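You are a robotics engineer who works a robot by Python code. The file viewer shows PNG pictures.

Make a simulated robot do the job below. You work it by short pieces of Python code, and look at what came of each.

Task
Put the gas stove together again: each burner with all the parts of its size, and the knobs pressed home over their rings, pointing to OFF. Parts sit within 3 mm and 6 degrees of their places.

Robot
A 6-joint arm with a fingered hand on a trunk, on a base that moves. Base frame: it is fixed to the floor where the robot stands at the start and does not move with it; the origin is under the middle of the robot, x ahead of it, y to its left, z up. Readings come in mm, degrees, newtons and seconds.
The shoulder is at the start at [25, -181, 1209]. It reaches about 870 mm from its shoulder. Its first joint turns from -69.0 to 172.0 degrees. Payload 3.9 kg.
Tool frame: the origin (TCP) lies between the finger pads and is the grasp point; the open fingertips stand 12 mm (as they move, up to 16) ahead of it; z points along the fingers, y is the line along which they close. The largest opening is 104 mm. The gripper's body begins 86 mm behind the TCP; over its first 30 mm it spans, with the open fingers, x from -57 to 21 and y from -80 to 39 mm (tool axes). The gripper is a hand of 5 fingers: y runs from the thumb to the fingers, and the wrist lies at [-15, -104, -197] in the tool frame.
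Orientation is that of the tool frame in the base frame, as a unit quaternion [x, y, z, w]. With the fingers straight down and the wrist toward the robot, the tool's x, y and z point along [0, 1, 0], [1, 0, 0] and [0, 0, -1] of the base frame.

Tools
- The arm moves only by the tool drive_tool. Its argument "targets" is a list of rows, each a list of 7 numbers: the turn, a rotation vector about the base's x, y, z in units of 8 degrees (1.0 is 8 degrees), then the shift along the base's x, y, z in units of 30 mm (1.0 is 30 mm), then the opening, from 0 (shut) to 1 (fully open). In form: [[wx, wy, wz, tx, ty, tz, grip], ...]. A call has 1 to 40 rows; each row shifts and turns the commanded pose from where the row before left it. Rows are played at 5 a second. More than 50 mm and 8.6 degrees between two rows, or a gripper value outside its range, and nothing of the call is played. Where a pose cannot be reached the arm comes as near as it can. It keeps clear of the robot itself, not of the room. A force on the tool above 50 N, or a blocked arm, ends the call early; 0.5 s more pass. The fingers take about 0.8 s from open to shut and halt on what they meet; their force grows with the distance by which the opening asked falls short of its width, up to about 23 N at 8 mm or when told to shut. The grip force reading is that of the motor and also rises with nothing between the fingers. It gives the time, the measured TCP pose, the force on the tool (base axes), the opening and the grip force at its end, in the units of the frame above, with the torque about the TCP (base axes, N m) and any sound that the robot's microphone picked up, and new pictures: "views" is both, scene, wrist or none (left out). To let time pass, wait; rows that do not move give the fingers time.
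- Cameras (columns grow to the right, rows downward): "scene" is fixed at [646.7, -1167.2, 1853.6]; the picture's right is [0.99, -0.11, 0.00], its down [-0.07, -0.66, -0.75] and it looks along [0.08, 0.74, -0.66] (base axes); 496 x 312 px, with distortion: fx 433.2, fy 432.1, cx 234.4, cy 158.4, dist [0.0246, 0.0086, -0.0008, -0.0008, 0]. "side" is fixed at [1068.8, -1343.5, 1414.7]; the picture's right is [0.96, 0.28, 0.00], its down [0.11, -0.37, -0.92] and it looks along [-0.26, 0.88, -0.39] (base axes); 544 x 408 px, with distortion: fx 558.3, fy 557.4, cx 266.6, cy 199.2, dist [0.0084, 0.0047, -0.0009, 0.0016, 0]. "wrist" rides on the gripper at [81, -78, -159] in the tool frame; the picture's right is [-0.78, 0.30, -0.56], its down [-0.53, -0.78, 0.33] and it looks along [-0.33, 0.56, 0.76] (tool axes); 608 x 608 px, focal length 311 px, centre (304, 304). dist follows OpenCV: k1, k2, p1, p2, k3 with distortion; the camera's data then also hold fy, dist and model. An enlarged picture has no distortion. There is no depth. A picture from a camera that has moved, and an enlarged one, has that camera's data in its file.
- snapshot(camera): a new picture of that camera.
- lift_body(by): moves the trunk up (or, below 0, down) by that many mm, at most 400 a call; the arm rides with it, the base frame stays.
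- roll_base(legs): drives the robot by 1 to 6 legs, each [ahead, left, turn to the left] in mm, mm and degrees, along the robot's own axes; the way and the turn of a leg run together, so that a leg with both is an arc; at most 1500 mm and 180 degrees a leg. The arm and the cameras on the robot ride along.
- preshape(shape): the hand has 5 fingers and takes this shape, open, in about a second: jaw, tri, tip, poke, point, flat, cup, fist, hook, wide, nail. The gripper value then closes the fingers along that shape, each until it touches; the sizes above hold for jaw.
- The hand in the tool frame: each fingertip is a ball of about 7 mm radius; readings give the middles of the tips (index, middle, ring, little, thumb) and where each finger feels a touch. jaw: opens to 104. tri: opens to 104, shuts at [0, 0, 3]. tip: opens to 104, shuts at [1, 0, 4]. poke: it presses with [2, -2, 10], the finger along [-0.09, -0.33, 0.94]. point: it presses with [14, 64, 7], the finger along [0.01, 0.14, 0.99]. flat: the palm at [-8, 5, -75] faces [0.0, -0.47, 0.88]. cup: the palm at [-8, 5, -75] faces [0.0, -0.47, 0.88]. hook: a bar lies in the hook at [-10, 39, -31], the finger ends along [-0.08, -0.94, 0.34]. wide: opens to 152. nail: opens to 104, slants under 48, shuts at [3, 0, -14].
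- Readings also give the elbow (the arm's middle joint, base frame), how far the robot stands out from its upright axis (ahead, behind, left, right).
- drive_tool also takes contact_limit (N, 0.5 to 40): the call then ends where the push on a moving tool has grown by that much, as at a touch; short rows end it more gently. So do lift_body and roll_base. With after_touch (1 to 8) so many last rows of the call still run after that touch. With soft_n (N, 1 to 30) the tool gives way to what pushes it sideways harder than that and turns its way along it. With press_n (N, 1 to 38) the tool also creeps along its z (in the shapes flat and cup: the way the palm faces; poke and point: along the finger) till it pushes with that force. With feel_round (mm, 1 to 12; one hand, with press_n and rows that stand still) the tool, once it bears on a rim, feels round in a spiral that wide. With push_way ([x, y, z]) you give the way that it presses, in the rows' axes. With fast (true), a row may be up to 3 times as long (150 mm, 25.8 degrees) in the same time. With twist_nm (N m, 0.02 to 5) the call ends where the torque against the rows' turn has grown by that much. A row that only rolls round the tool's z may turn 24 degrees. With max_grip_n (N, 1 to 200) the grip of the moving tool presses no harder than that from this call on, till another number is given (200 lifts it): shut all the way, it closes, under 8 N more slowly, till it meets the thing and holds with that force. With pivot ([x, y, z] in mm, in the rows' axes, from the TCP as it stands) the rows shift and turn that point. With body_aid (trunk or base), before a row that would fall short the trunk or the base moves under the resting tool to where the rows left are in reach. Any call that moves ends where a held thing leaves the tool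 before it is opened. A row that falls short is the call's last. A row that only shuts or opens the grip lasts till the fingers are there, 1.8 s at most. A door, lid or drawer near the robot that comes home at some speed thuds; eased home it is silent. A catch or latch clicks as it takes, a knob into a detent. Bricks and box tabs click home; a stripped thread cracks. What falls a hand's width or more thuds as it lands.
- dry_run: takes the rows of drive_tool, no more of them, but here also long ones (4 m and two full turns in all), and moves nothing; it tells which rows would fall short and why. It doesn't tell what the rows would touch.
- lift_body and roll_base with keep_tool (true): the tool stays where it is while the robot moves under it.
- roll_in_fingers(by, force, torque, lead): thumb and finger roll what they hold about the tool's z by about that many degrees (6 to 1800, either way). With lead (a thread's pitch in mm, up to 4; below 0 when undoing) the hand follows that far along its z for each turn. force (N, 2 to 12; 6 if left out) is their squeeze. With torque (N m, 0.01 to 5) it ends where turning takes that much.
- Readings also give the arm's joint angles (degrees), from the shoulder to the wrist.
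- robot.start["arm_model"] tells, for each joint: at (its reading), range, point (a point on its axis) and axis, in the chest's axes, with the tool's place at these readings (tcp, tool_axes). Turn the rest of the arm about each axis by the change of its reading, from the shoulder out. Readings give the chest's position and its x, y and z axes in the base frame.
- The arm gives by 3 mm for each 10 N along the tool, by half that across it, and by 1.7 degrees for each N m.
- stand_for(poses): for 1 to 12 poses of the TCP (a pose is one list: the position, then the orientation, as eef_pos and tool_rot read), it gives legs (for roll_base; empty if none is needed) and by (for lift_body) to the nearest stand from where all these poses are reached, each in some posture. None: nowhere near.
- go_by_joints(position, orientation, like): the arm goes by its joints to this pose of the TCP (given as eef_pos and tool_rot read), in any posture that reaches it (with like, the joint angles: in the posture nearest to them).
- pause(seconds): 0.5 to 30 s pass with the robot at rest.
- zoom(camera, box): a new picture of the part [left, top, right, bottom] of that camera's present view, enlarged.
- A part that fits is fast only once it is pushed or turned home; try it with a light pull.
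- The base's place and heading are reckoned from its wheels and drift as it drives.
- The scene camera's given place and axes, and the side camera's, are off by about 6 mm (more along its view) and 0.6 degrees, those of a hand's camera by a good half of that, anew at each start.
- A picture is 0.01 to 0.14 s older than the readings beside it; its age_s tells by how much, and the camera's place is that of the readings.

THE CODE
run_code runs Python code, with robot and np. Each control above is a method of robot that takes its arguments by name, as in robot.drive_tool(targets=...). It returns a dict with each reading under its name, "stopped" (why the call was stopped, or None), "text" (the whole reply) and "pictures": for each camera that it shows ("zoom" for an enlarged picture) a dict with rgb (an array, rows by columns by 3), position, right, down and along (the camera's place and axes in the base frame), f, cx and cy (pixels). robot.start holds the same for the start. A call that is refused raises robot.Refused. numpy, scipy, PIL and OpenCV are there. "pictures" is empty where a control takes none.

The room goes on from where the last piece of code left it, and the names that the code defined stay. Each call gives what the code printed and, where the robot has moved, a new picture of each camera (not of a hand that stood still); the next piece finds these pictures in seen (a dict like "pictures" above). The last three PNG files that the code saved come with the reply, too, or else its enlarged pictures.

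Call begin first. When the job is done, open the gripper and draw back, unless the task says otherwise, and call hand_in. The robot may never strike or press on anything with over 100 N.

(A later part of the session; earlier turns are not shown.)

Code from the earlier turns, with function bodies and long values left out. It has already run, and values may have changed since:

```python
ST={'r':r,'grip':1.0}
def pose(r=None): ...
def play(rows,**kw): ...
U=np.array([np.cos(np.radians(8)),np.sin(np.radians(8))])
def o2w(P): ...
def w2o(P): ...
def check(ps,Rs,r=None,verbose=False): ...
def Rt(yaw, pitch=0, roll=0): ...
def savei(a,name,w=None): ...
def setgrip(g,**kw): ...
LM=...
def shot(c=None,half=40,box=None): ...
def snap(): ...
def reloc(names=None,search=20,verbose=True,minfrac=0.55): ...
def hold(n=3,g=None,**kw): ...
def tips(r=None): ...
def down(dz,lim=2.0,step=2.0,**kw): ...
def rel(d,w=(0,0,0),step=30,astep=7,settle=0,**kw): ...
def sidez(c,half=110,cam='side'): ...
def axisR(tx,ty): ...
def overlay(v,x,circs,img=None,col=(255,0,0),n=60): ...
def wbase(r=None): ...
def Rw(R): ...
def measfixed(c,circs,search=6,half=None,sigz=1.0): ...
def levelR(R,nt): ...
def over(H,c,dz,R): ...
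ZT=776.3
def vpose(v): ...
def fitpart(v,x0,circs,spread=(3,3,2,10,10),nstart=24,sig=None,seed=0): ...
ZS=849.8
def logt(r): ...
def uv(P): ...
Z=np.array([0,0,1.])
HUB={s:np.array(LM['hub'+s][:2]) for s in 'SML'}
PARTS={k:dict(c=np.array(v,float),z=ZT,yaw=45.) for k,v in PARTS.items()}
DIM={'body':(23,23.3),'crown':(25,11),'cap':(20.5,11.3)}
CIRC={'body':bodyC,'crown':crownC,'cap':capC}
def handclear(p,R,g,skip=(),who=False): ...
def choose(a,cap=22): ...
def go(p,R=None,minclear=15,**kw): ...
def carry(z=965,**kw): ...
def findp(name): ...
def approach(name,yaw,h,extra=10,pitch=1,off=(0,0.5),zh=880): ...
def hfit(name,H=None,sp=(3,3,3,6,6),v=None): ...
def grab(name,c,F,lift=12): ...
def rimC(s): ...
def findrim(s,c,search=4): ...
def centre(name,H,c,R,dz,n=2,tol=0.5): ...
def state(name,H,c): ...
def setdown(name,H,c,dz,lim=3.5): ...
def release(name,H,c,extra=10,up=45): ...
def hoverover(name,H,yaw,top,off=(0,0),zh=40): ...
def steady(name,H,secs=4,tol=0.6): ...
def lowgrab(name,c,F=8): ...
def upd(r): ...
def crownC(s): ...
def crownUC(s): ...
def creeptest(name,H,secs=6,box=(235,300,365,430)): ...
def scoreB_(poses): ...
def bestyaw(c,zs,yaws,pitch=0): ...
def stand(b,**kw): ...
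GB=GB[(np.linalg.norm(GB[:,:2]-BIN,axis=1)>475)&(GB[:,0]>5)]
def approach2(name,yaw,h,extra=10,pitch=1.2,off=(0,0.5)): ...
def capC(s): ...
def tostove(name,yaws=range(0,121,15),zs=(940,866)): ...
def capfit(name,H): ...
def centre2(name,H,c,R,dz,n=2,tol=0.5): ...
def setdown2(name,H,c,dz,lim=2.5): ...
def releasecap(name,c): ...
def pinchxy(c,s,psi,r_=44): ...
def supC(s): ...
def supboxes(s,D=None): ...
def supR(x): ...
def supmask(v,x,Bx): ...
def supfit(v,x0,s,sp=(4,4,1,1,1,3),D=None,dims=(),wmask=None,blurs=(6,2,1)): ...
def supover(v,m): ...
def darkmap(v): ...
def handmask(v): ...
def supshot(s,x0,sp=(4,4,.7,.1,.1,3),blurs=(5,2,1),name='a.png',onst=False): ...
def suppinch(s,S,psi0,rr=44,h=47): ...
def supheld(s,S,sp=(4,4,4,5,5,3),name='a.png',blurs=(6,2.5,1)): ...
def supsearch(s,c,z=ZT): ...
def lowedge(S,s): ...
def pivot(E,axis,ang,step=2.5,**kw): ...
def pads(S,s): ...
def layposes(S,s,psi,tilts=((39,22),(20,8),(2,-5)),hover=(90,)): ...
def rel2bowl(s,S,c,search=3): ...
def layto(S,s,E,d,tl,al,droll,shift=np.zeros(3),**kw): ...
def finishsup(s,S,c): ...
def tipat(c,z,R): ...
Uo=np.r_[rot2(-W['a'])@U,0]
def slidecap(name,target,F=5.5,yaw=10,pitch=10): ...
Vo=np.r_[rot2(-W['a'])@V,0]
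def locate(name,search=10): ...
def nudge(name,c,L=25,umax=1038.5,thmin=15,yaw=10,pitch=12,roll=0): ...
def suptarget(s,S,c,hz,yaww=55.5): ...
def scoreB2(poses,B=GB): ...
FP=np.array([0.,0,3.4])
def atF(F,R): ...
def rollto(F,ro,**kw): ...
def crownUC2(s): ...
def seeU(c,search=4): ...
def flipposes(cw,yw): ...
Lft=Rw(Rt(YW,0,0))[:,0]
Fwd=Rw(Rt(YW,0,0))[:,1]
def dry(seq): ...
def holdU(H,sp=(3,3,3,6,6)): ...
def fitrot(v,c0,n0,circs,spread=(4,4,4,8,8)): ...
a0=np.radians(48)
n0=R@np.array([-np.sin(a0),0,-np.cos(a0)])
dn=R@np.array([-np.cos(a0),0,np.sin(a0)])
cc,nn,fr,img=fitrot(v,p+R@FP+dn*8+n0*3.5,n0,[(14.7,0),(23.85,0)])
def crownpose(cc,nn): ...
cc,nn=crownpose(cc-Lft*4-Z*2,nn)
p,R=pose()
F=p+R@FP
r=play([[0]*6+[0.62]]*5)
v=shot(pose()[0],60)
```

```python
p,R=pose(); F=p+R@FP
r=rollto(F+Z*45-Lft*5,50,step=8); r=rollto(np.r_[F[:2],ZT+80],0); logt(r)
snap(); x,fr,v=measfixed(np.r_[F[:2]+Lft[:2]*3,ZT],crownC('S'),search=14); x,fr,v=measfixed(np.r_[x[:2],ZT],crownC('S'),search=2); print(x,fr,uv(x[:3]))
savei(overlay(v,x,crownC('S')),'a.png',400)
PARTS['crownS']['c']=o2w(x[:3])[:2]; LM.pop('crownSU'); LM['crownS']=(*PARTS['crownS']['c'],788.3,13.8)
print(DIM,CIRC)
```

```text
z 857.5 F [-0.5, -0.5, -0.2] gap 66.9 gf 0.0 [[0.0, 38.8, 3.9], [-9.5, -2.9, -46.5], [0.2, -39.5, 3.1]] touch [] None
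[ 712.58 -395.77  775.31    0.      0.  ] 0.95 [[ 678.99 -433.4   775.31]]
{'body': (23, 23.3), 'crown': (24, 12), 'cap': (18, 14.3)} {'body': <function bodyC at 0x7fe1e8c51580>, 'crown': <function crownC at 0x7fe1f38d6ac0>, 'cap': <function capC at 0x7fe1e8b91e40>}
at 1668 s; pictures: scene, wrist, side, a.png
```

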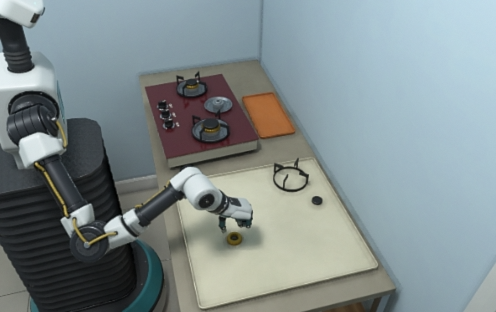

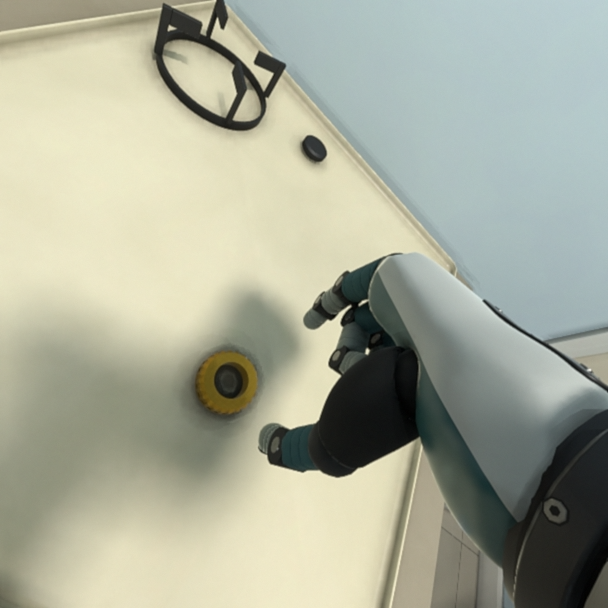

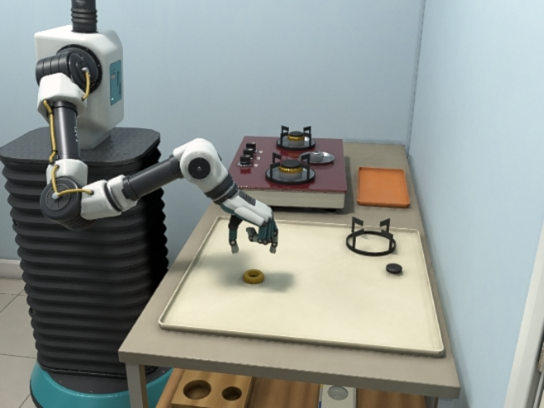

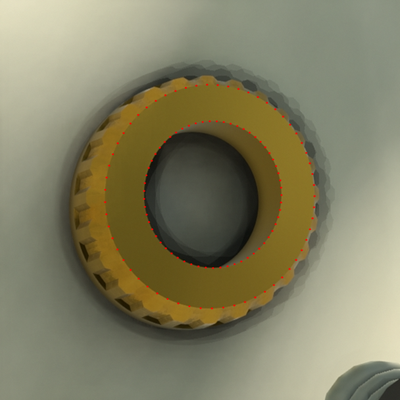

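```python
cc_=PARTS['capS']['c']; cr_=PARTS['crownS']['c']
g=(2*18+10)/104
for yw in (0,10,20,30):
    print(yw,handclear(np.r_[cc_,ZT+12.3],Rt(yw,1.2),0.6,('capS',),True))
for yw in (5,15,25):
  for yw2 in (0,15,30):
    sc,QS,M,C,SG=scoreB2([(np.r_[cc_,ZT+60],Rt(yw,1)),(np.r_[cc_,ZT+11],Rt(yw,1)),(np.r_[(cc_+cr_)/2,ZT+30],Rt((yw+yw2)/2,1)),(np.r_[cr_,ZT+11],Rt(yw2,1)),(np.r_[cr_,ZT+60],Rt(yw2,1))])
    v_=np.minimum(sc,QS[:,:,1].min(0)+10); v_[GB[:,1]<-505]=-99; v_[GB[:,:2]@U>165]=-99; i=v_.argmax()
    print(yw,yw2,np.round(GB[i,:3]),'sc %.0f M %.0f C %.0f SG %.0f'%(sc[i],M[i],C[i],SG[i]),np.round(QS[1,i]),np.round(QS[3,i]))
```

```text
0 (np.float64(13.820839238801536), 'trayrim')
10 (np.float64(14.170116256073097), 'trayrim')
20 (np.float64(13.806965230933574), 'trayrim')
30 (np.float64(14.541184108668336), 'trayrim')
5 0 [ 217. -394.   50.] sc 11 M 13 C 50 SG 47 [ 56.  20.   0.  34.  -9. -55.  36.] [ -4.  15.   0. 124. -15. -92.  52.]
5 15 [ 227. -463.   60.] sc 10 M 10 C 50 SG 45 [ 53.  25.   0.  36.  -8. -57.  43.] [-10.  26.   0. 127.  -6. -88.  56.]
5 30 [ 207. -324.   40.] sc 2 M 10 C 57 SG 29 [ 63.  14.   0.  24. -10. -48.  30.] [-13.  38.   0. 128.  17. -71.  34.]
15 0 [ 217. -394.   50.] sc 13 M 13 C 50 SG 52 [ 55.  21.   0.  38.   0. -54.  23.] [ -4.  15.   0. 124. -15. -92.  52.]
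15 15 [ 227. -463.   60.] sc 10 M 10 C 54 SG 45 [ 51.  27.   0.  41.   1. -56.  30.] [-10.  26.   0. 127.  -6. -88.  56.]
15 30 [ 232. -498.   60.] sc 6 M 11 C 48 SG 36 [ 58.  23.   0.  29.  -5. -51.  32.] [ -8.  25.   0. 126.   0. -83.  42.]
25 0 [ 217. -394.   50.] sc 13 M 13 C 52 SG 51 [ 54.  23.   0.  39.  10. -53.   9.] [ -4.  15.   0. 124. -15. -92.  52.]
25 15 [ 227. -463.   60.] sc 10 M 10 C 56 SG 45 [ 50.  29.   0.  43.  10. -55.  17.] [-10.  26.   0. 127.  -6. -88.  56.]
25 30 [ 232. -498.   60.] sc 7 M 11 C 52 SG 40 [ 57.  25.   0.  33.   5. -51.  18.] [ -8.  25.   0. 126.   0. -83.  42.]
at 1668 s; pictures: none, as the robot has not moved
```

```python
carry(); upd(robot.preshape(shape='tri')); ST['grip']=1; setgrip(0.57)
try: stand(np.array([212,-394,50.]))
except RuntimeError as e:
    print(e); stand(np.array([140,-380,30.])); stand(np.array([212,-394,50.]))
print(wbase())
cw=PARTS['crownS']['c']; print([np.round(o[:3],1) for o in check([w2o(np.r_[cw,900]),w2o(np.r_[cw,788])],[Rw(Rt(0,8)),Rw(Rt(0,1))])])
```

```text
stand [ 212.2 -387.4   49.1] u 156 sweep 91 26 None gap 59.4 gf 0.0
[ 212.18 -387.43   49.08]
[array([ 0. ,  7.6, 44.4]), array([ 0. , 13.2, 54.9])]
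at 1677 s; pictures: scene, wrist, side
```

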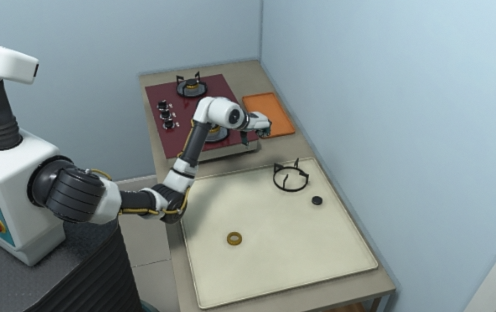

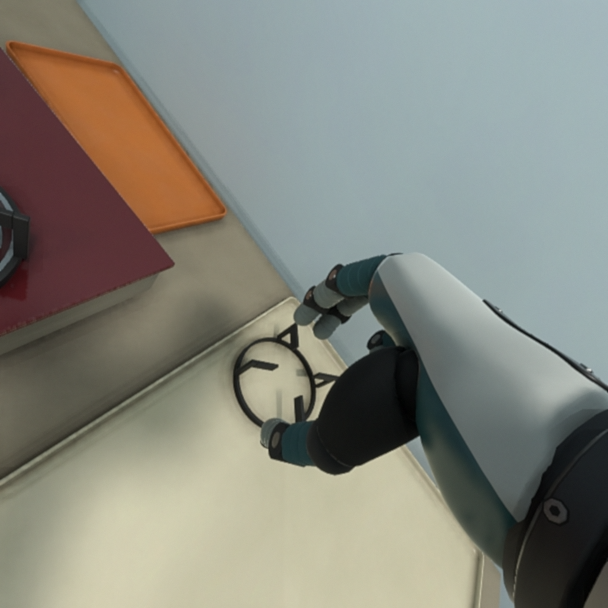

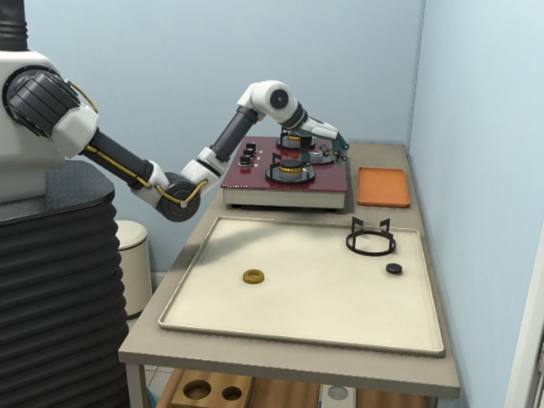

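```python
name='crownS'
go(w2o(np.r_[cw+[70,0],880]),Rw(Rt(5,8)),step=30); go(w2o(np.r_[cw,860]),Rw(Rt(0,3)),step=25); reloc(['crownS','capS'])
c,v=approach2(name,0,8.5,extra=10,pitch=1.2)
print([l for l in ST['r']['text'].split('\n') if 'reach' in l], ST['r']['joint angles'])
p,R=pose(); H=hfit(name,dict(ct=(c-p)@R,nt=R.T@Z),sp=(2,2,3,1,1)); savei(overlay(H['v'],H['x'],H['circs']),'a.png',500)
```

```text
reloc ['crownS', 'capS'] t [-21.62 -17.56] a 6.63 res [0.71 0.71]
hand clear (np.float64(97.5373094125489), 'trayrim')
servo 1 err [-0.54 -0.28] fr 0.96 z 775.5
z 792.4 F [0.2, -0.2, -0.1] gap 58.9 gf 0.2 [[7.8, 36.0, 3.8], [-8.6, 36.2, 4.0], [-0.3, -37.2, 2.8]] touch [] None
servo 2 err [0.62 0.06] fr 0.95 z 774.1
[] [-3.9, 18.5, 0.0, 125.7, -12.7, -94.2, 53.2]
held [ 0.63  0.56 16.41] tilt(world) 0.1 0.0 n_tool [0.0, 0.012, -1.0] fr 0.95
at 1688 s; pictures: scene, wrist, side, a.png
```

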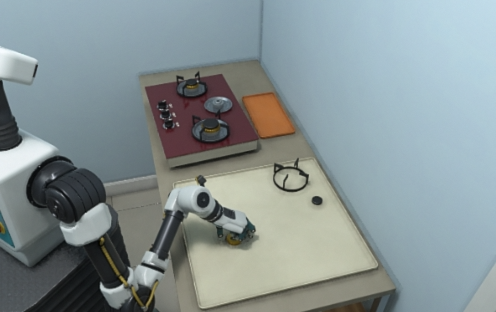

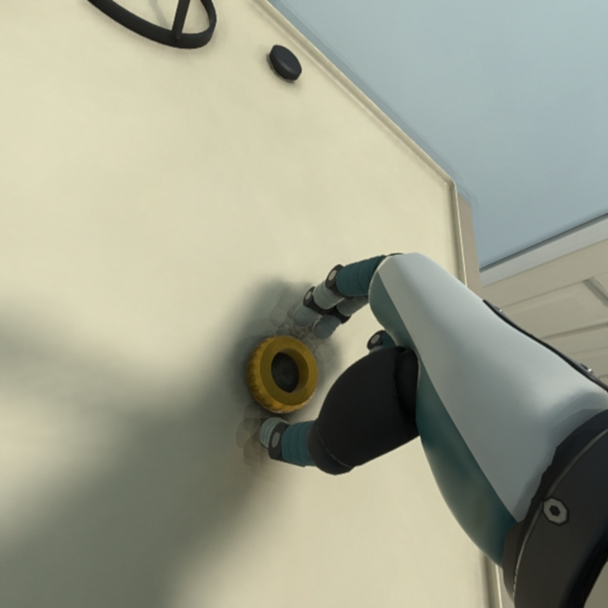

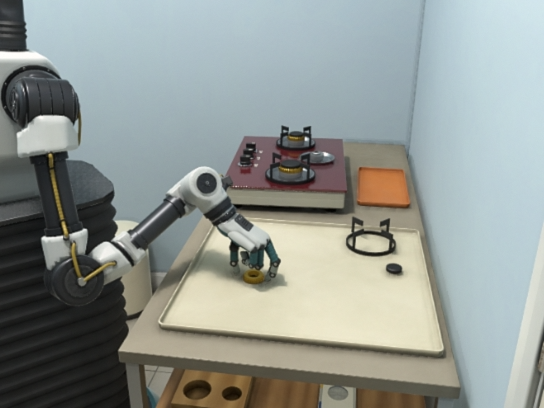

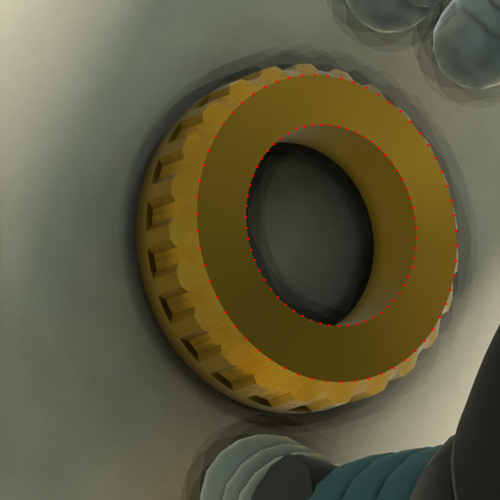

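```python
r=rel(pose()[1]@np.array([0.5,0,0]))
r=down(8,lim=2,step=1); logt(r); r=hold(3,press_n=2.5); logt(r); print(tips()[[0,1,4],2]-ZT)
x,fr,v=findp(name)(c); p,R=vpose(v); print('part in tool',(x[:3]-p)@R)
H=grab(name,x[:3],7,lift=5.5); savei(overlay(H['v'],H['x'],H['circs']),'a.png',500)
s_=sidez(np.r_[cw,790],55); savei(s_['rgb'],'b.png',700)
```

```text
z 785.2 F [0.1, 0.2, 1.9] gap 58.5 gf 0.0 [[7.8, 36.0, 3.8], [-8.6, 36.2, 4.0], [-0.3, -37.2, 2.8]] touch [[4.0, -42.5, 11.6]] stopped in row 8: the force on the tool changed by as much as was asked; the commanded pose now lies on the row's line, as far along as the tool got
z 785.9 F [0.2, 1.2, 3.6] gap 58.4 gf 0.0 [[7.8, 36.0, 3.8], [-8.6, 36.2, 4.0], [-0.3, -37.2, 2.8]] touch [[4.0, -41.3, 11.8]] None
[6.26 6.07 6.32]
part in tool [-0.61 -0.15  9.36]
z 785.9 F [-0.9, 0.3, 3.4] gap 38.9 gf 7.2 [[7.6, 23.8, 3.7], [-8.4, 24.1, 3.5], [-0.2, -32.3, 2.7]] touch [[8.5, 20.3, 3.9], [-7.6, 19.2, 3.4], [2.4, -30.2, 6.3]] None
z 789.2 F [-0.1, 0.2, -1.0] gap 39.4 gf 7.5 [[7.6, 23.8, 3.7], [-8.4, 24.1, 3.5], [-0.2, -32.3, 2.7]] touch [[8.0, 19.0, 4.5], [-6.9, 18.7, 3.9], [0.6, -26.0, 4.2]] None
held [-0.14 -2.58  9.52] tilt(world) 0.0 -0.4 n_tool [0.001, 0.006, -1.0] fr 0.97
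at 1695 s; pictures: scene, wrist, side, a.png, b.png
```

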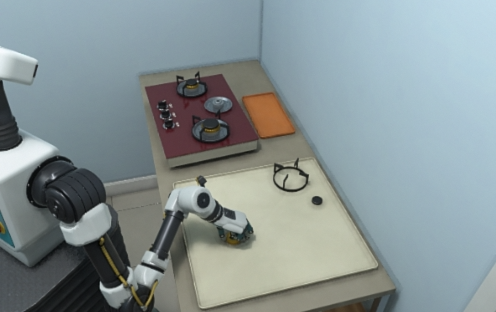

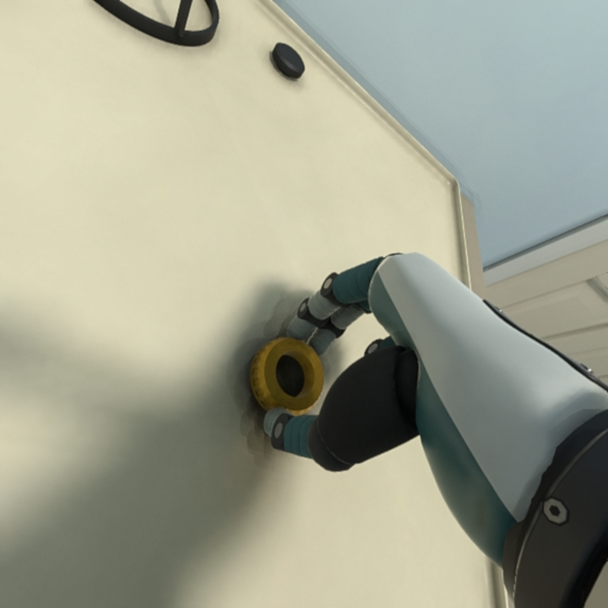

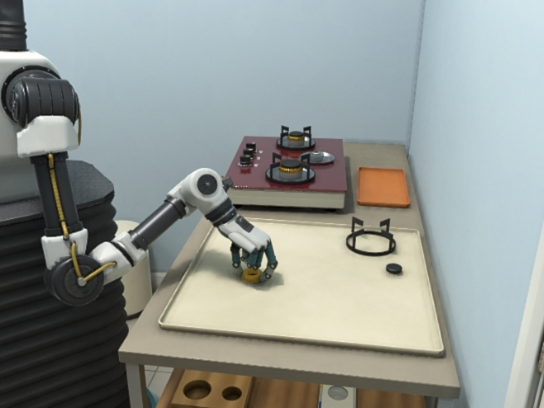

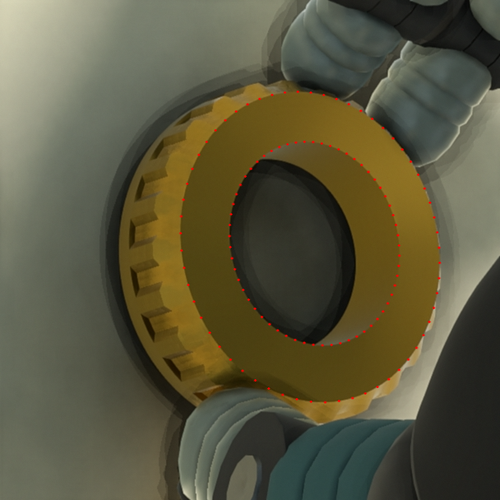

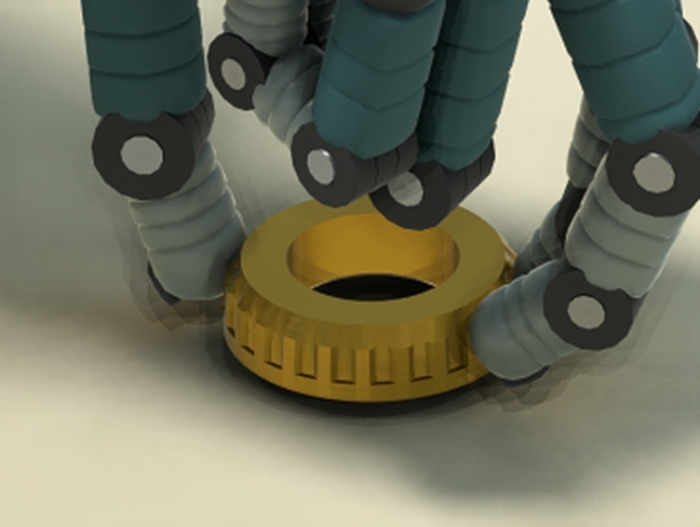

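```python
ST['hold']=ST['r']['finger_gap']
cs=w2o(np.r_[PARTS['capS']['c'],ZT]); R=levelR(Rw(Rt(18,0)),H['nt']); dd=cs-np.r_[H['x'][:2],ZT]; dd/=np.linalg.norm(dd)
tg=over(H,cs-dd*75,6,R); mid=(pose()[0]+tg)/2+Z*1.5; Rm=levelR(Rw(Rt(9,0)),H['nt'])
print([np.round(o[:3],1) for o in check([mid,tg,over(H,cs,17,R)],[Rm,R,R])])
r=go(mid,Rm,step=10,astep=2); logt(r); H=hfit(name,H); print('height',H['x'][2]-ZT)
r=go(tg,R,step=10,astep=2); logt(r); H=hfit(name,H); print('height',H['x'][2]-ZT); savei(overlay(H['v'],H['x'],H['circs']),'a.png',500)
```

```text
[array([ 0. , 24.5, 43.5]), array([ 0. , 35.7, 52.3]), array([ 0. , 32. , 99.5])]
Traceback (most recent call last):
  File "code149", line 9, in go
    return mv(p,R,**kw)
  File "code12", line 29, in mv
    return play(rows_to(p0,R0,p,R,ST['grip'],g,step,astep,nmin),**kw)
  File "code12", line 16, in play
    r=upd(robot.drive_tool(targets=[[float(v) for v in x] for x in rows[i:i+40]],**kw))
  File "code168", line 9, in upd
    ST['hold']=None; raise RuntimeError('lost the part: gap %s %s'%(r['finger_gap'],r['stopped']))
                     ^^^^^^^^^^^^^^^^^^^^^^^^^^^^^^^^^^^^^^^^^^^^^^^^^^^^^^^^^^^^^^^^^^^^^^^^^^^^^
RuntimeError: lost the part: gap 28.0 None
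at 1698 s; pictures: scene, wrist, side
```

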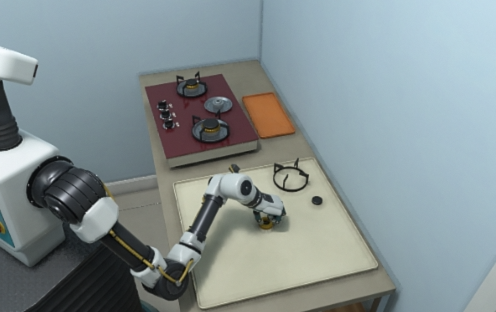

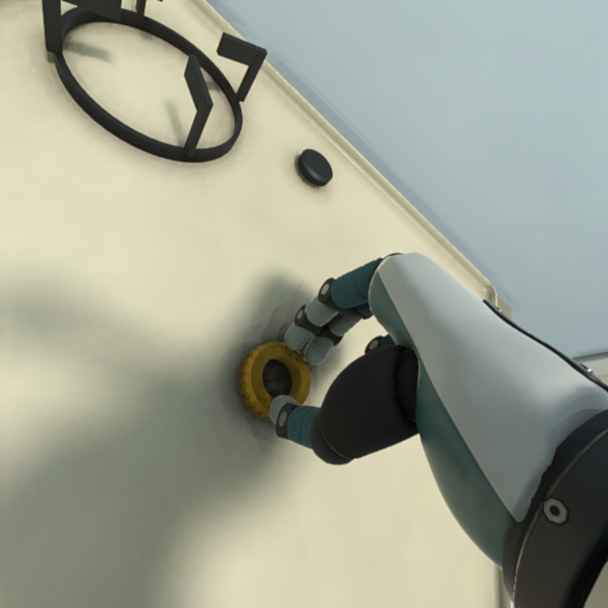

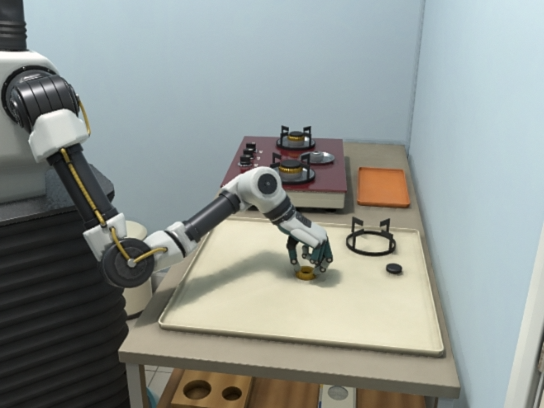

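```python
r=play([[0]*6+[0.6]]*4); logt(r); r=rel(Z*8); p,R=pose()
snap(); x,fr,v=measfixed(np.r_[p[:2],ZT],crownC('S'),search=10); x,fr,v=measfixed(np.r_[x[:2],ZT],crownC('S'),search=2); print(x,fr,uv(x[:3])); savei(overlay(v,x,crownC('S')),'a.png',400)
PARTS['crownS']['c']=o2w(x[:3])[:2]; LM['crownS']=(*PARTS['crownS']['c'],788.3,13.8)
c,v=approach2(name,12,8.5,extra=10,pitch=1.2,off=(0,-1))
p,R=pose(); H=hfit(name,dict(ct=(c-p)@R,nt=R.T@Z),sp=(2,2,3,1,1))
r=down(H['ct'][2]-10.8,lim=2,step=1); logt(r)
r=play([[0]*6+[0.0]]*6,max_grip_n=4); logt(r); p,R=pose(); H=hfit(name,dict(ct=(np.r_[H['x'][:2],H['x'][2]]-p)@R,nt=R.T@Z),sp=(3,3,2,1,1))
cs=w2o(np.r_[PARTS['capS']['c'],ZT]); print(uv(cs),uv(H['x'][:3]))
```

```text
z 797.7 F [0.1, -0.1, 0.1] gap 64.3 gf 0.1 [[8.0, 38.1, 3.6], [-9.1, 37.4, 4.4], [-1.2, -38.4, 2.9]] touch [] None
[ 827.39 -366.16  776.1    -0.     -0.  ] 0.9583333333333334 [[ 794.52 -400.27  776.1 ]]
hand clear (np.float64(111.50658821046434), 'supS')
servo 1 err [-0.73  0.07] fr 0.96 z 775.8
z 791.5 F [0.1, 0.2, 0.2] gap 58.4 gf 0.0 [[8.9, 35.7, 4.3], [-9.1, 36.1, 3.6], [-0.3, -36.9, 3.7]] touch [] None
servo 1 err [-0.25 -0.  ] fr 0.94 z 774.7
held [-0.29 -0.97 14.61] tilt(world) 0.0 -0.0 n_tool [-0.0, 0.019, -1.0] fr 0.95
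z 787.9 F [-0.8, 1.1, 0.1] gap 58.4 gf 0.0 [[8.9, 35.7, 4.3], [-9.1, 36.1, 3.6], [-0.3, -36.9, 3.7]] touch [] None
z 788.2 F [-0.4, 0.4, 1.0] gap 38.2 gf 3.9 [[9.5, 26.3, 4.5], [-8.9, 25.9, 3.3], [-0.3, -30.3, 2.1]] touch [[8.1, 21.7, 6.7], [-6.4, 20.6, 5.8], [0.8, -24.6, 4.8]] None
held [ 0.92 -1.48 11.63] tilt(world) 0.1 -0.2 n_tool [-0.001, 0.019, -1.0] fr 0.95
[[ 984.37 -355.36  776.3 ]] [[ 793.78 -400.44  775.39]]
at 1709 s; pictures: scene, wrist, side, a.png
```

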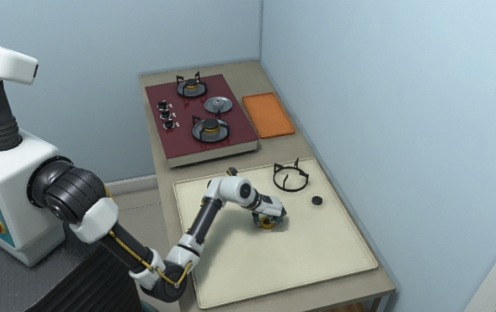

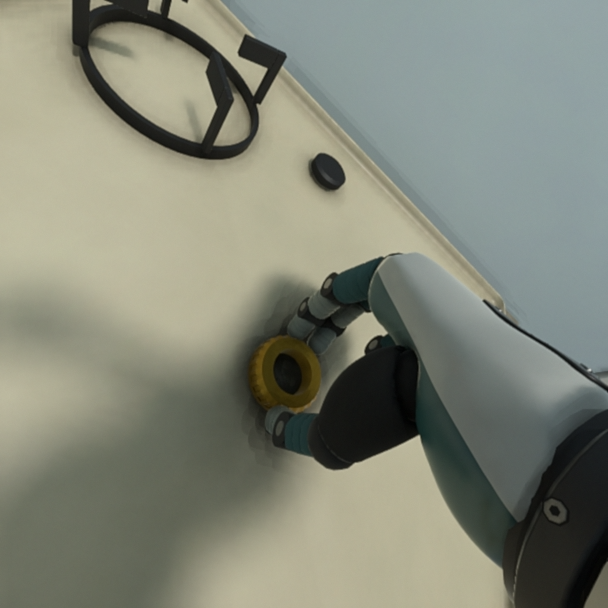

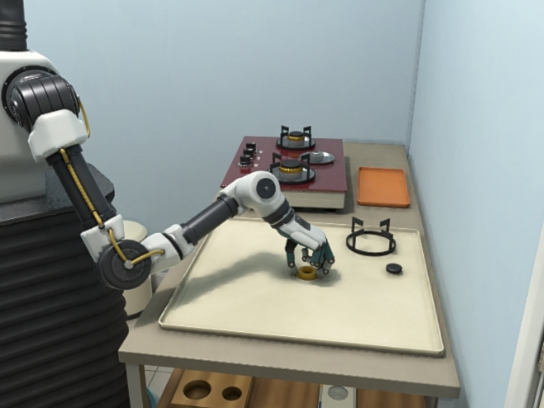

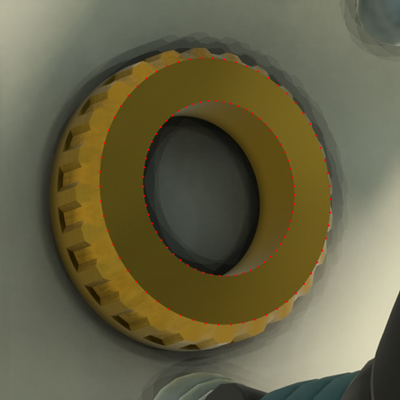

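```python
R=pose()[1]; Lft=R[:,0]*[1,1,0]; Fwd=R[:,1]*[1,1,0]; tg=cs-Lft*52
for k in (3,2,1):
    d=(tg-H['x'][:3])*[1,1,0]/k; r=rel(d+Z*(11.2-H['ct'][2])*1.0,step=8); logt(r)
    H=hfit(name,H,sp=(3,3,3,2,2))
snap(); xc,fc,vc=measfixed(cs,capC('S'),search=5); print(xc,fc,(xc[:3]-H['x'][:3])@pose()[1])
savei(overlay(vc,xc,capC('S')),'a.png',400)
```

```text
z 788.4 F [-1.6, 0.8, 2.4] gap 39.1 gf 4.4 [[7.8, 26.7, 3.6], [-8.7, 24.3, 4.0], [0.3, -30.8, 3.3]] touch [[8.4, 20.8, 5.2], [-6.8, 19.3, 5.5], [1.1, -24.9, 4.3]] None
held [ 1.21 -2.03 10.95] tilt(world) 0.1 -0.0 n_tool [-0.0, 0.017, -1.0] fr 0.96
z 787.5 F [-1.0, 0.3, 3.2] gap 39.1 gf 4.5 [[7.8, 26.7, 3.6], [-8.7, 24.3, 4.0], [0.3, -30.8, 3.3]] touch [[6.9, 20.4, 5.2], [-7.4, 18.6, 5.7], [0.5, -24.8, 4.0]] None
held [ 1.21 -2.09 11.02] tilt(world) 0.1 -0.1 n_tool [-0.0, 0.017, -1.0] fr 0.96
z 788.7 F [-1.0, -0.1, 2.0] gap 39.2 gf 3.8 [[7.8, 26.7, 3.6], [-8.7, 24.3, 4.0], [0.3, -30.8, 3.3]] touch [[7.7, 20.5, 5.7], [-6.8, 18.5, 5.1], [1.0, -24.9, 4.7]] None
held [ 1.39 -2.11 10.94] tilt(world) 0.1 -0.1 n_tool [-0.0, 0.015, -1.0] fr 0.91
[1016.61 -316.61  776.48   -0.     -0.  ] 0.5416666666666666 [51.59  0.34 -0.93]
at 1715 s; pictures: scene, wrist, side, a.png
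```

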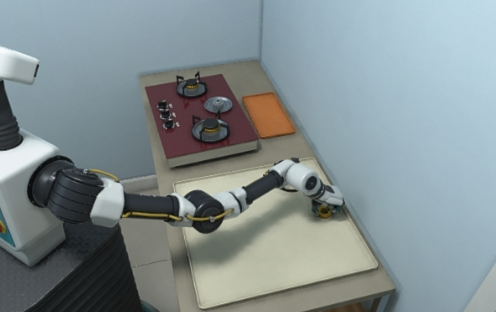

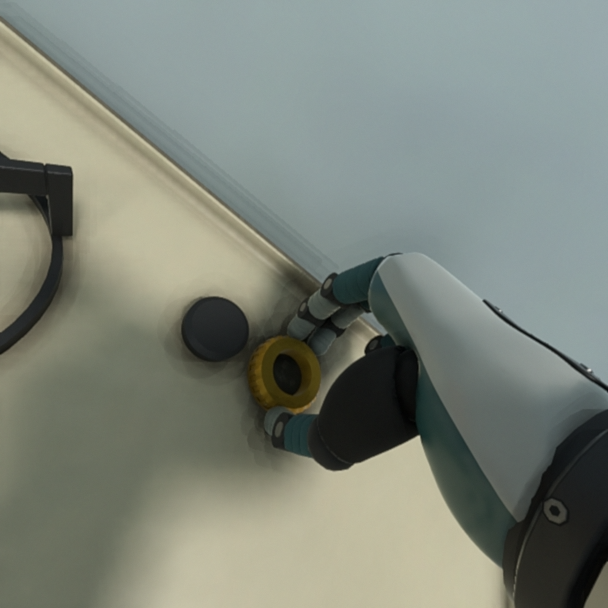

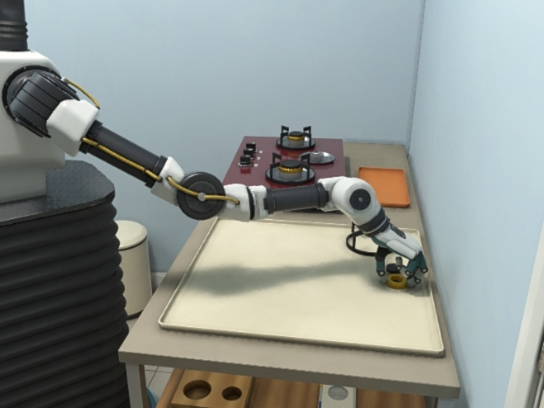

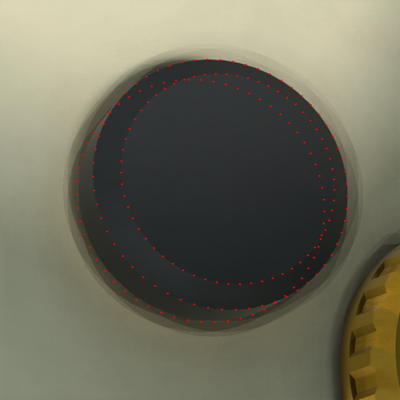

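```python
r=play([[0]*6+[0.5]]*4); logt(r)
r=rel(pose()[1]@np.array([H['ct'][0],H['ct'][1]+1.0,0])*[1,1,0])
r=down(4,lim=2,step=1); r=hold(3,press_n=4); logt(r)
r=play([[0]*6+[0.0]]*5,max_grip_n=6); logt(r)
p,R=pose(); H=hfit(name,dict(ct=(H['x'][:3]-p)@R,nt=R.T@Z),sp=(3,3,2,1,1))
xc,fc,vc=measfixed(xc[:3],capC('S'),search=2); dl=(xc[:3]-H['x'][:3])*[1,1,0]; print('hop',dl,H['x'][2],xc[2])
if H['ct'][2]<10.0:
    row=lambda d:[0,0,0]+list(np.array(d)/30)+[0.0]
    r=play([row(Z*7),row(Z*9),row(Z*4+dl*0.1),row(dl*0.35),row(dl*0.35),row(dl*0.2),row(-Z*2.5),row(-Z*1.5)]); logt(r)
    H=hfit(name,H,sp=(3,3,4,5,5)); print('rel cap',H['x'][:3]-xc[:3]); savei(overlay(H['v'],H['x'],H['circs']),'a.png',500)
s_=sidez(np.r_[PARTS['capS']['c'],795],55); savei(s_['rgb'],'b.png',700)
```

```text
z 788.3 F [0.3, -0.5, 0.2] gap 52.3 gf 0.0 [[8.6, 33.4, 3.7], [-8.3, 33.2, 3.7], [0.7, -34.1, 3.7]] touch [] None
z 786.8 F [0.0, 0.4, 3.8] gap 52.2 gf 0.1 [[8.6, 33.4, 3.7], [-8.3, 33.2, 3.7], [0.7, -34.1, 3.7]] touch [[3.2, -37.8, 12.6]] None
z 786.9 F [-0.4, 0.1, 6.3] gap 38.7 gf 6.1 [[8.3, 25.1, 3.9], [-8.2, 24.2, 3.6], [-0.1, -32.0, 2.9]] touch [[8.0, 20.0, 4.7], [-6.5, 18.0, 3.5], [2.3, -31.3, 7.6]] None
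held [ 0.31 -2.89  9.67] tilt(world) 0.1 -0.1 n_tool [-0.0, 0.014, -1.0] fr 0.93
hop [-1.67 51.89  0.  ] 774.7411289389307 775.703743023223
z 799.8 F [-0.2, 1.0, 0.7] gap 38.7 gf 6.7 [[8.3, 25.1, 3.9], [-8.4, 24.3, 2.7], [0.6, -30.7, 2.6]] touch [[7.9, 20.4, 5.0], [-7.4, 19.5, 3.4], [0.1, -26.6, 4.3]] None
held [ 0.17 -2.43  9.81] tilt(world) -0.2 -0.7 n_tool [0.007, 0.01, -1.0] fr 0.95
rel cap [ 1.39 -0.3  12.87]
at 1724 s; pictures: scene, wrist, side, a.png, b.png
```

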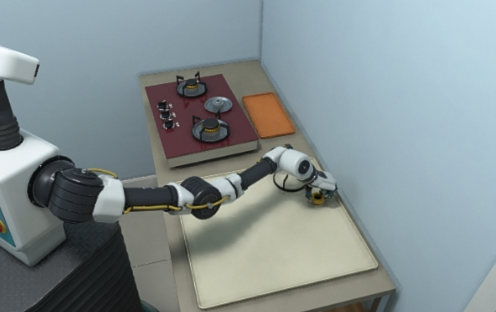

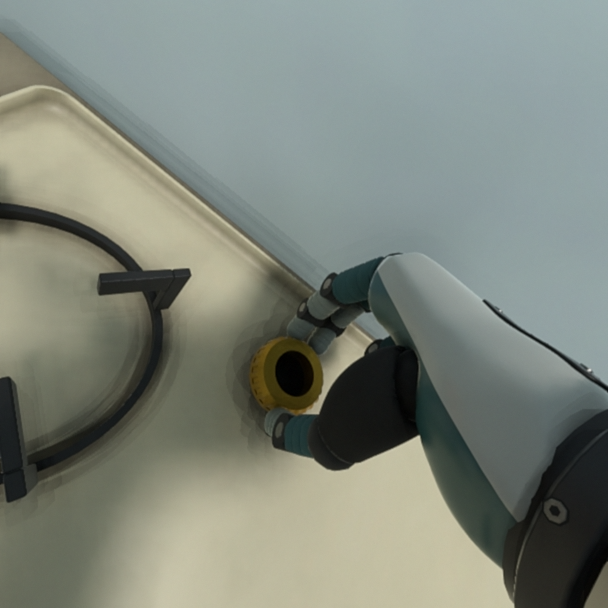

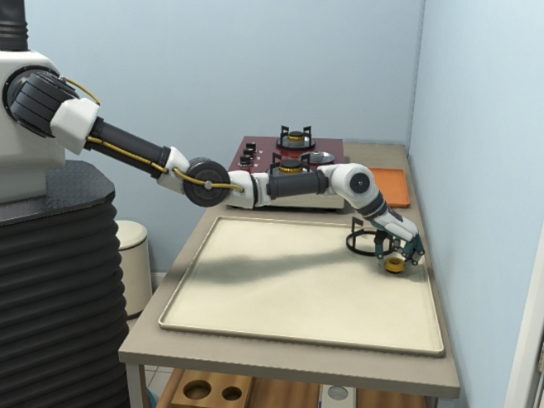

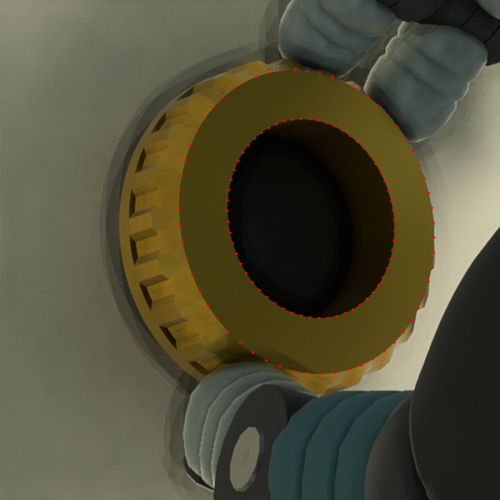

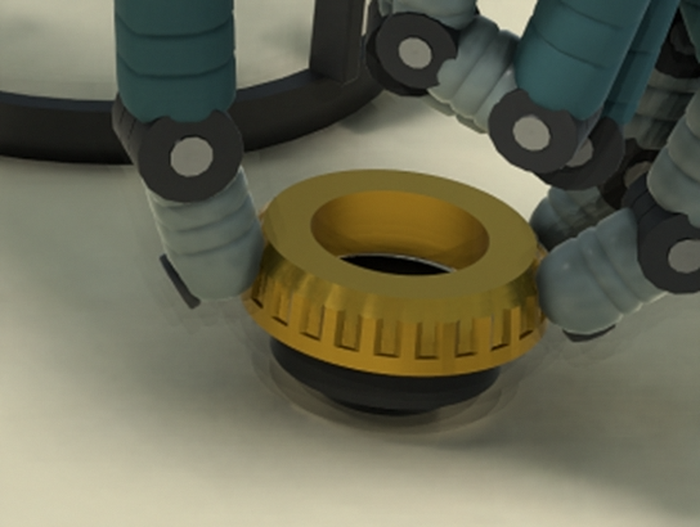

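```python
r=play([[0]*6+[0.55]]*4); logt(r); H=hfit(name,H,sp=(3,3,3,5,5))
p,R=pose(); e=np.array([H['ct'][0]-0.0,H['ct'][1]+0.5,H['ct'][2]-6.2]); r=rel(R@e,step=1.5,settle=1); logt(r)
p,R=pose(); H=hfit(name,dict(H,ct=H['ct']-e),sp=(2,2,2,3,3)); savei(overlay(H['v'],H['x'],H['circs']),'a.png',500)
s_=sidez(np.r_[PARTS['capS']['c'],795],55); savei(s_['rgb'],'b.png',700)
```

```text
z 800.6 F [0.3, 0.0, 0.3] gap 58.1 gf 0.2 [[9.2, 35.1, 3.9], [-8.2, 35.4, 4.2], [-0.2, -37.0, 3.5]] touch [] None
held [ 0.17 -2.26  9.08] tilt(world) -0.3 0.2 n_tool [0.005, 0.024, -1.0] fr 0.97
z 798.3 F [-0.2, -0.3, -0.1] gap 58.1 gf 0.0 [[9.2, 35.1, 3.9], [-8.2, 35.4, 4.2], [-0.2, -37.0, 3.5]] touch [] None
held [ 0.44 -1.09  7.16] tilt(world) -0.3 0.3 n_tool [0.005, 0.025, -1.0] fr 0.98
at 1726 s; pictures: scene, wrist, side, a.png, b.png
```

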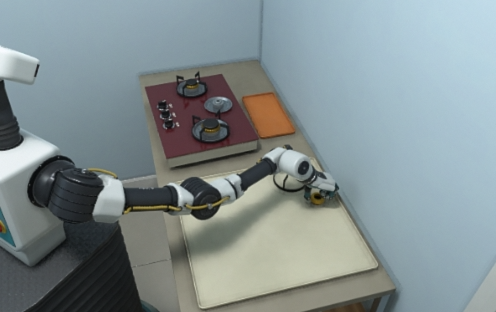

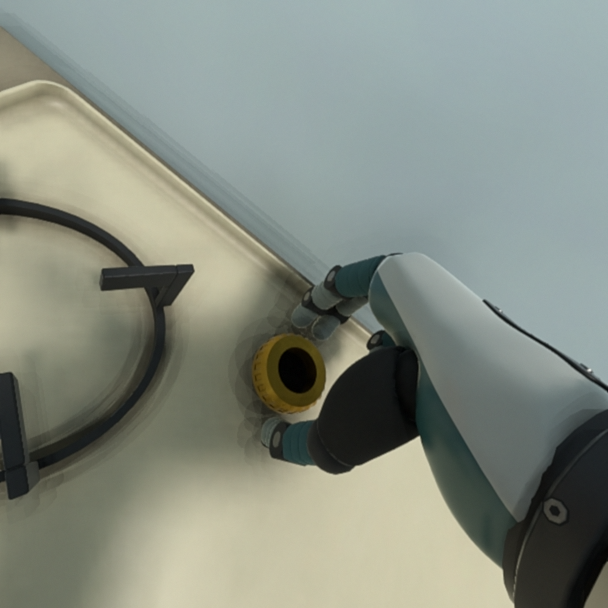

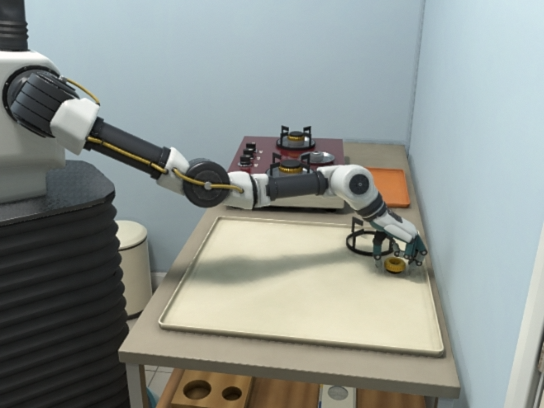

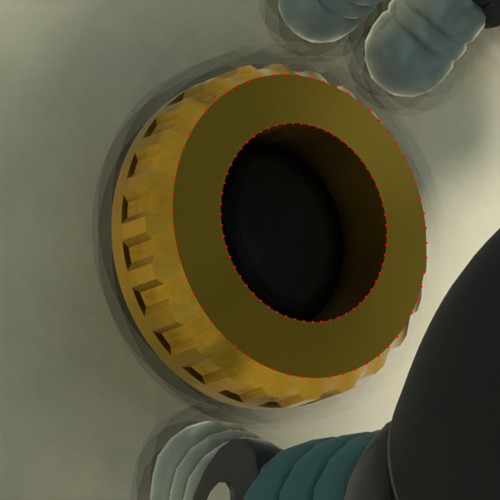

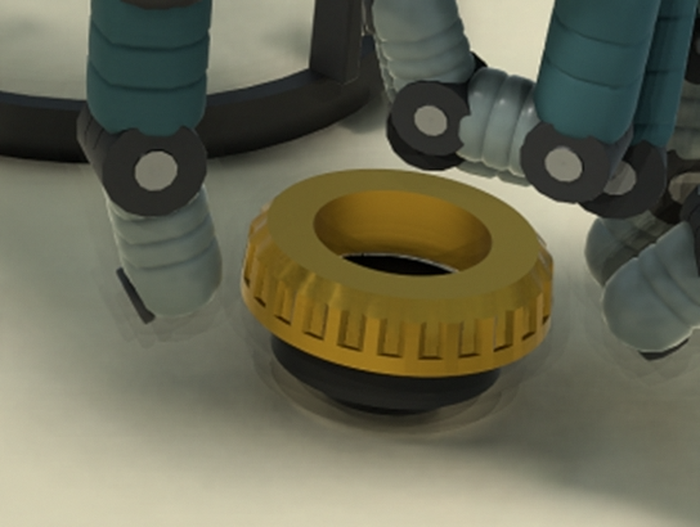

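```python
r=rel(-Z*1.0,settle=1); H=hfit(name,dict(H,ct=H['ct']-[0,0,1]),sp=(2,2,2,3,3))
H=grab(name,H['x'][:3],8,lift=4)
for i in range(3):
    r=upd(robot.pause(seconds=4)); logt(r); H=hfit(name,H,sp=(2,2,2,3,3))
savei(overlay(H['v'],H['x'],H['circs']),'a.png',500)
s_=sidez(np.r_[PARTS['capS']['c'],795],55); savei(s_['rgb'],'b.png',700)
```

```text
held [ 0.6  -0.92  5.73] tilt(world) -0.3 0.2 n_tool [0.005, 0.024, -1.0] fr 0.98
z 796.1 F [-0.2, 0.8, -0.1] gap 39.6 gf 8.5 [[9.4, 25.8, 4.2], [-8.9, 24.8, 3.7], [0.1, -29.4, 3.8]] touch [[8.8, 21.7, 3.4], [-6.8, 20.1, 2.8], [-0.5, -24.7, 3.9]] None
z 799.2 F [0.9, -0.4, -1.0] gap 39.4 gf 8.3 [[9.4, 25.8, 4.2], [-8.9, 24.8, 3.7], [0.1, -29.4, 3.8]] touch [[9.0, 21.9, 5.4], [-6.5, 20.2, 4.3], [0.2, -24.9, 4.5]] None
held [ 0.91 -1.15  5.76] tilt(world) -1.2 0.9 n_tool [0.021, 0.037, -0.999] fr 0.95
z 799.5 F [0.7, 0.2, -1.6] gap 38.7 gf 7.5 [[9.4, 25.8, 4.2], [-9.6, 25.1, 3.2], [0.1, -31.1, 3.3]] touch [[9.2, 21.0, 5.2], [-7.6, 20.6, 4.3], [-0.1, -25.6, 3.7]] None
held [ 0.67 -1.51  5.92] tilt(world) -2.7 -0.3 n_tool [0.05, 0.018, -0.999] fr 0.95
z 799.4 F [0.5, -0.4, -0.6] gap 38.7 gf 8.3 [[9.4, 25.8, 4.2], [-9.6, 25.1, 3.2], [0.1, -31.1, 3.3]] touch [[9.1, 21.3, 5.0], [-6.8, 20.1, 3.5], [-0.5, -25.9, 4.3]] None
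held [ 0.66 -1.51  5.92] tilt(world) -2.7 -0.3 n_tool [0.05, 0.018, -0.999] fr 0.95
z 799.4 F [0.4, -1.0, -0.5] gap 39.7 gf 8.2 [[9.4, 25.8, 4.2], [-9.8, 24.7, 3.0], [-1.3, -30.0, 3.0]] touch [[8.0, 21.5, 4.4], [-8.1, 19.8, 3.6], [-0.6, -25.1, 3.4]] None
held [ 0.77 -1.15  5.74] tilt(world) -0.1 0.2 n_tool [0.004, 0.023, -1.0] fr 0.97
at 1741 s; pictures: scene, wrist, side, a.png, b.png
```

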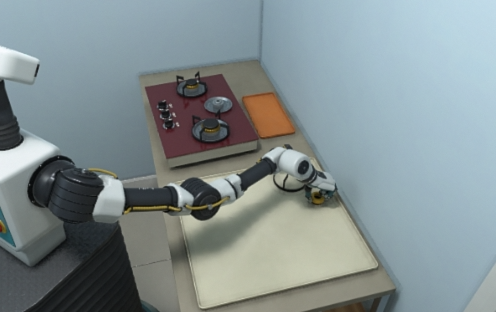

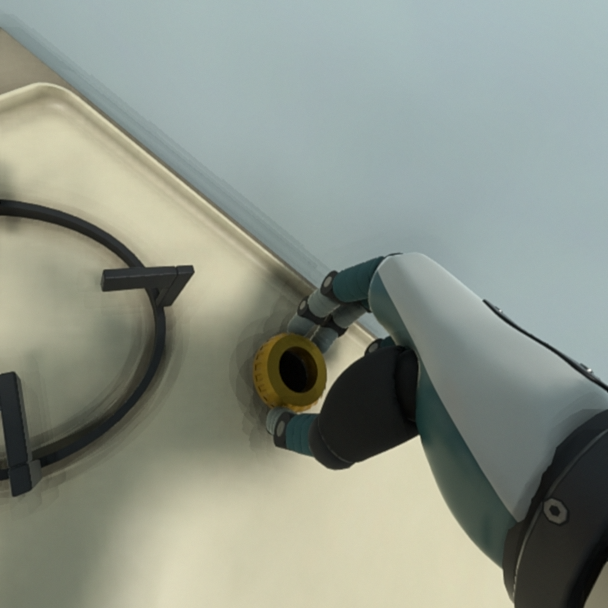

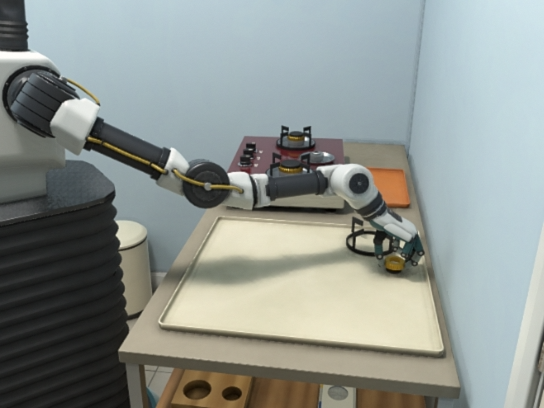

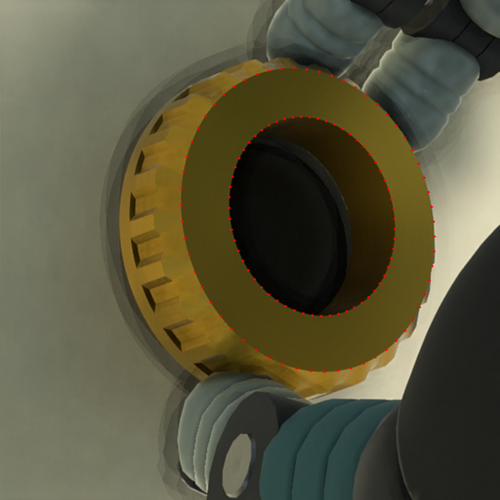

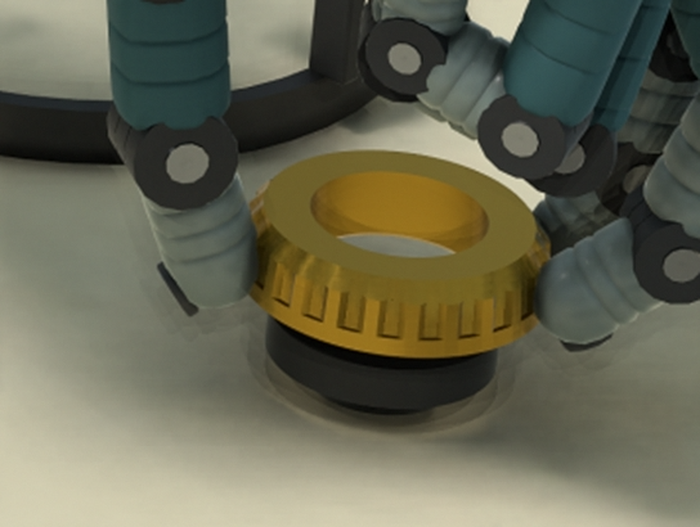

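```python
ST['hold']=ST['r']['finger_gap']
r=rel(Z*8,step=4); r=rel(-Uo*60-Vo*20,step=10); r=rel(-Uo*70-Z*10,step=14); logt(r); H=hfit(name,H,sp=(2,2,2,3,3))
for yw in range(0,121,15): print(yw,handclear(np.r_[HUB['S'],ZS+27],Rt(yw,1.2),0.58,('bowlS','bodyS','crownS'),True))
a=bestyaw(HUB['S'],(955,876),range(0,121,15)); b,yaw=choose(a)
```

```text
z 798.4 F [0.1, -0.8, -1.7] gap 39.7 gf 8.1 [[9.4, 25.8, 4.2], [-9.8, 24.7, 3.0], [-1.3, -30.0, 3.0]] touch [[7.3, 20.6, 4.5], [-8.2, 19.7, 4.5], [-0.4, -24.7, 3.8]] None
held [ 0.89 -1.19  5.66] tilt(world) -0.3 -0.0 n_tool [0.005, 0.021, -1.0] fr 0.99
0 (np.float64(44.65618905640986), 'supL')
15 (np.float64(46.98565488435305), 'supL')
30 (np.float64(53.17918729733745), 'supL')
45 (np.float64(57.948416642107944), 'supL')
60 (np.float64(48.739580430580325), 'supL')
75 (np.float64(41.437224934304325), 'supL')
90 (np.float64(39.28615788087206), 'supL')
105 (np.float64(43.013849494397135), 'supL')
120 (np.float64(45.23273241808683), 'supM')
choose [ 212. -359.   90.] score 22 yaw 60 [ 56.  28.   0.  51.  10. -69.  13.]
at 1747 s; pictures: scene, wrist, side, 3073_zoom.png
```

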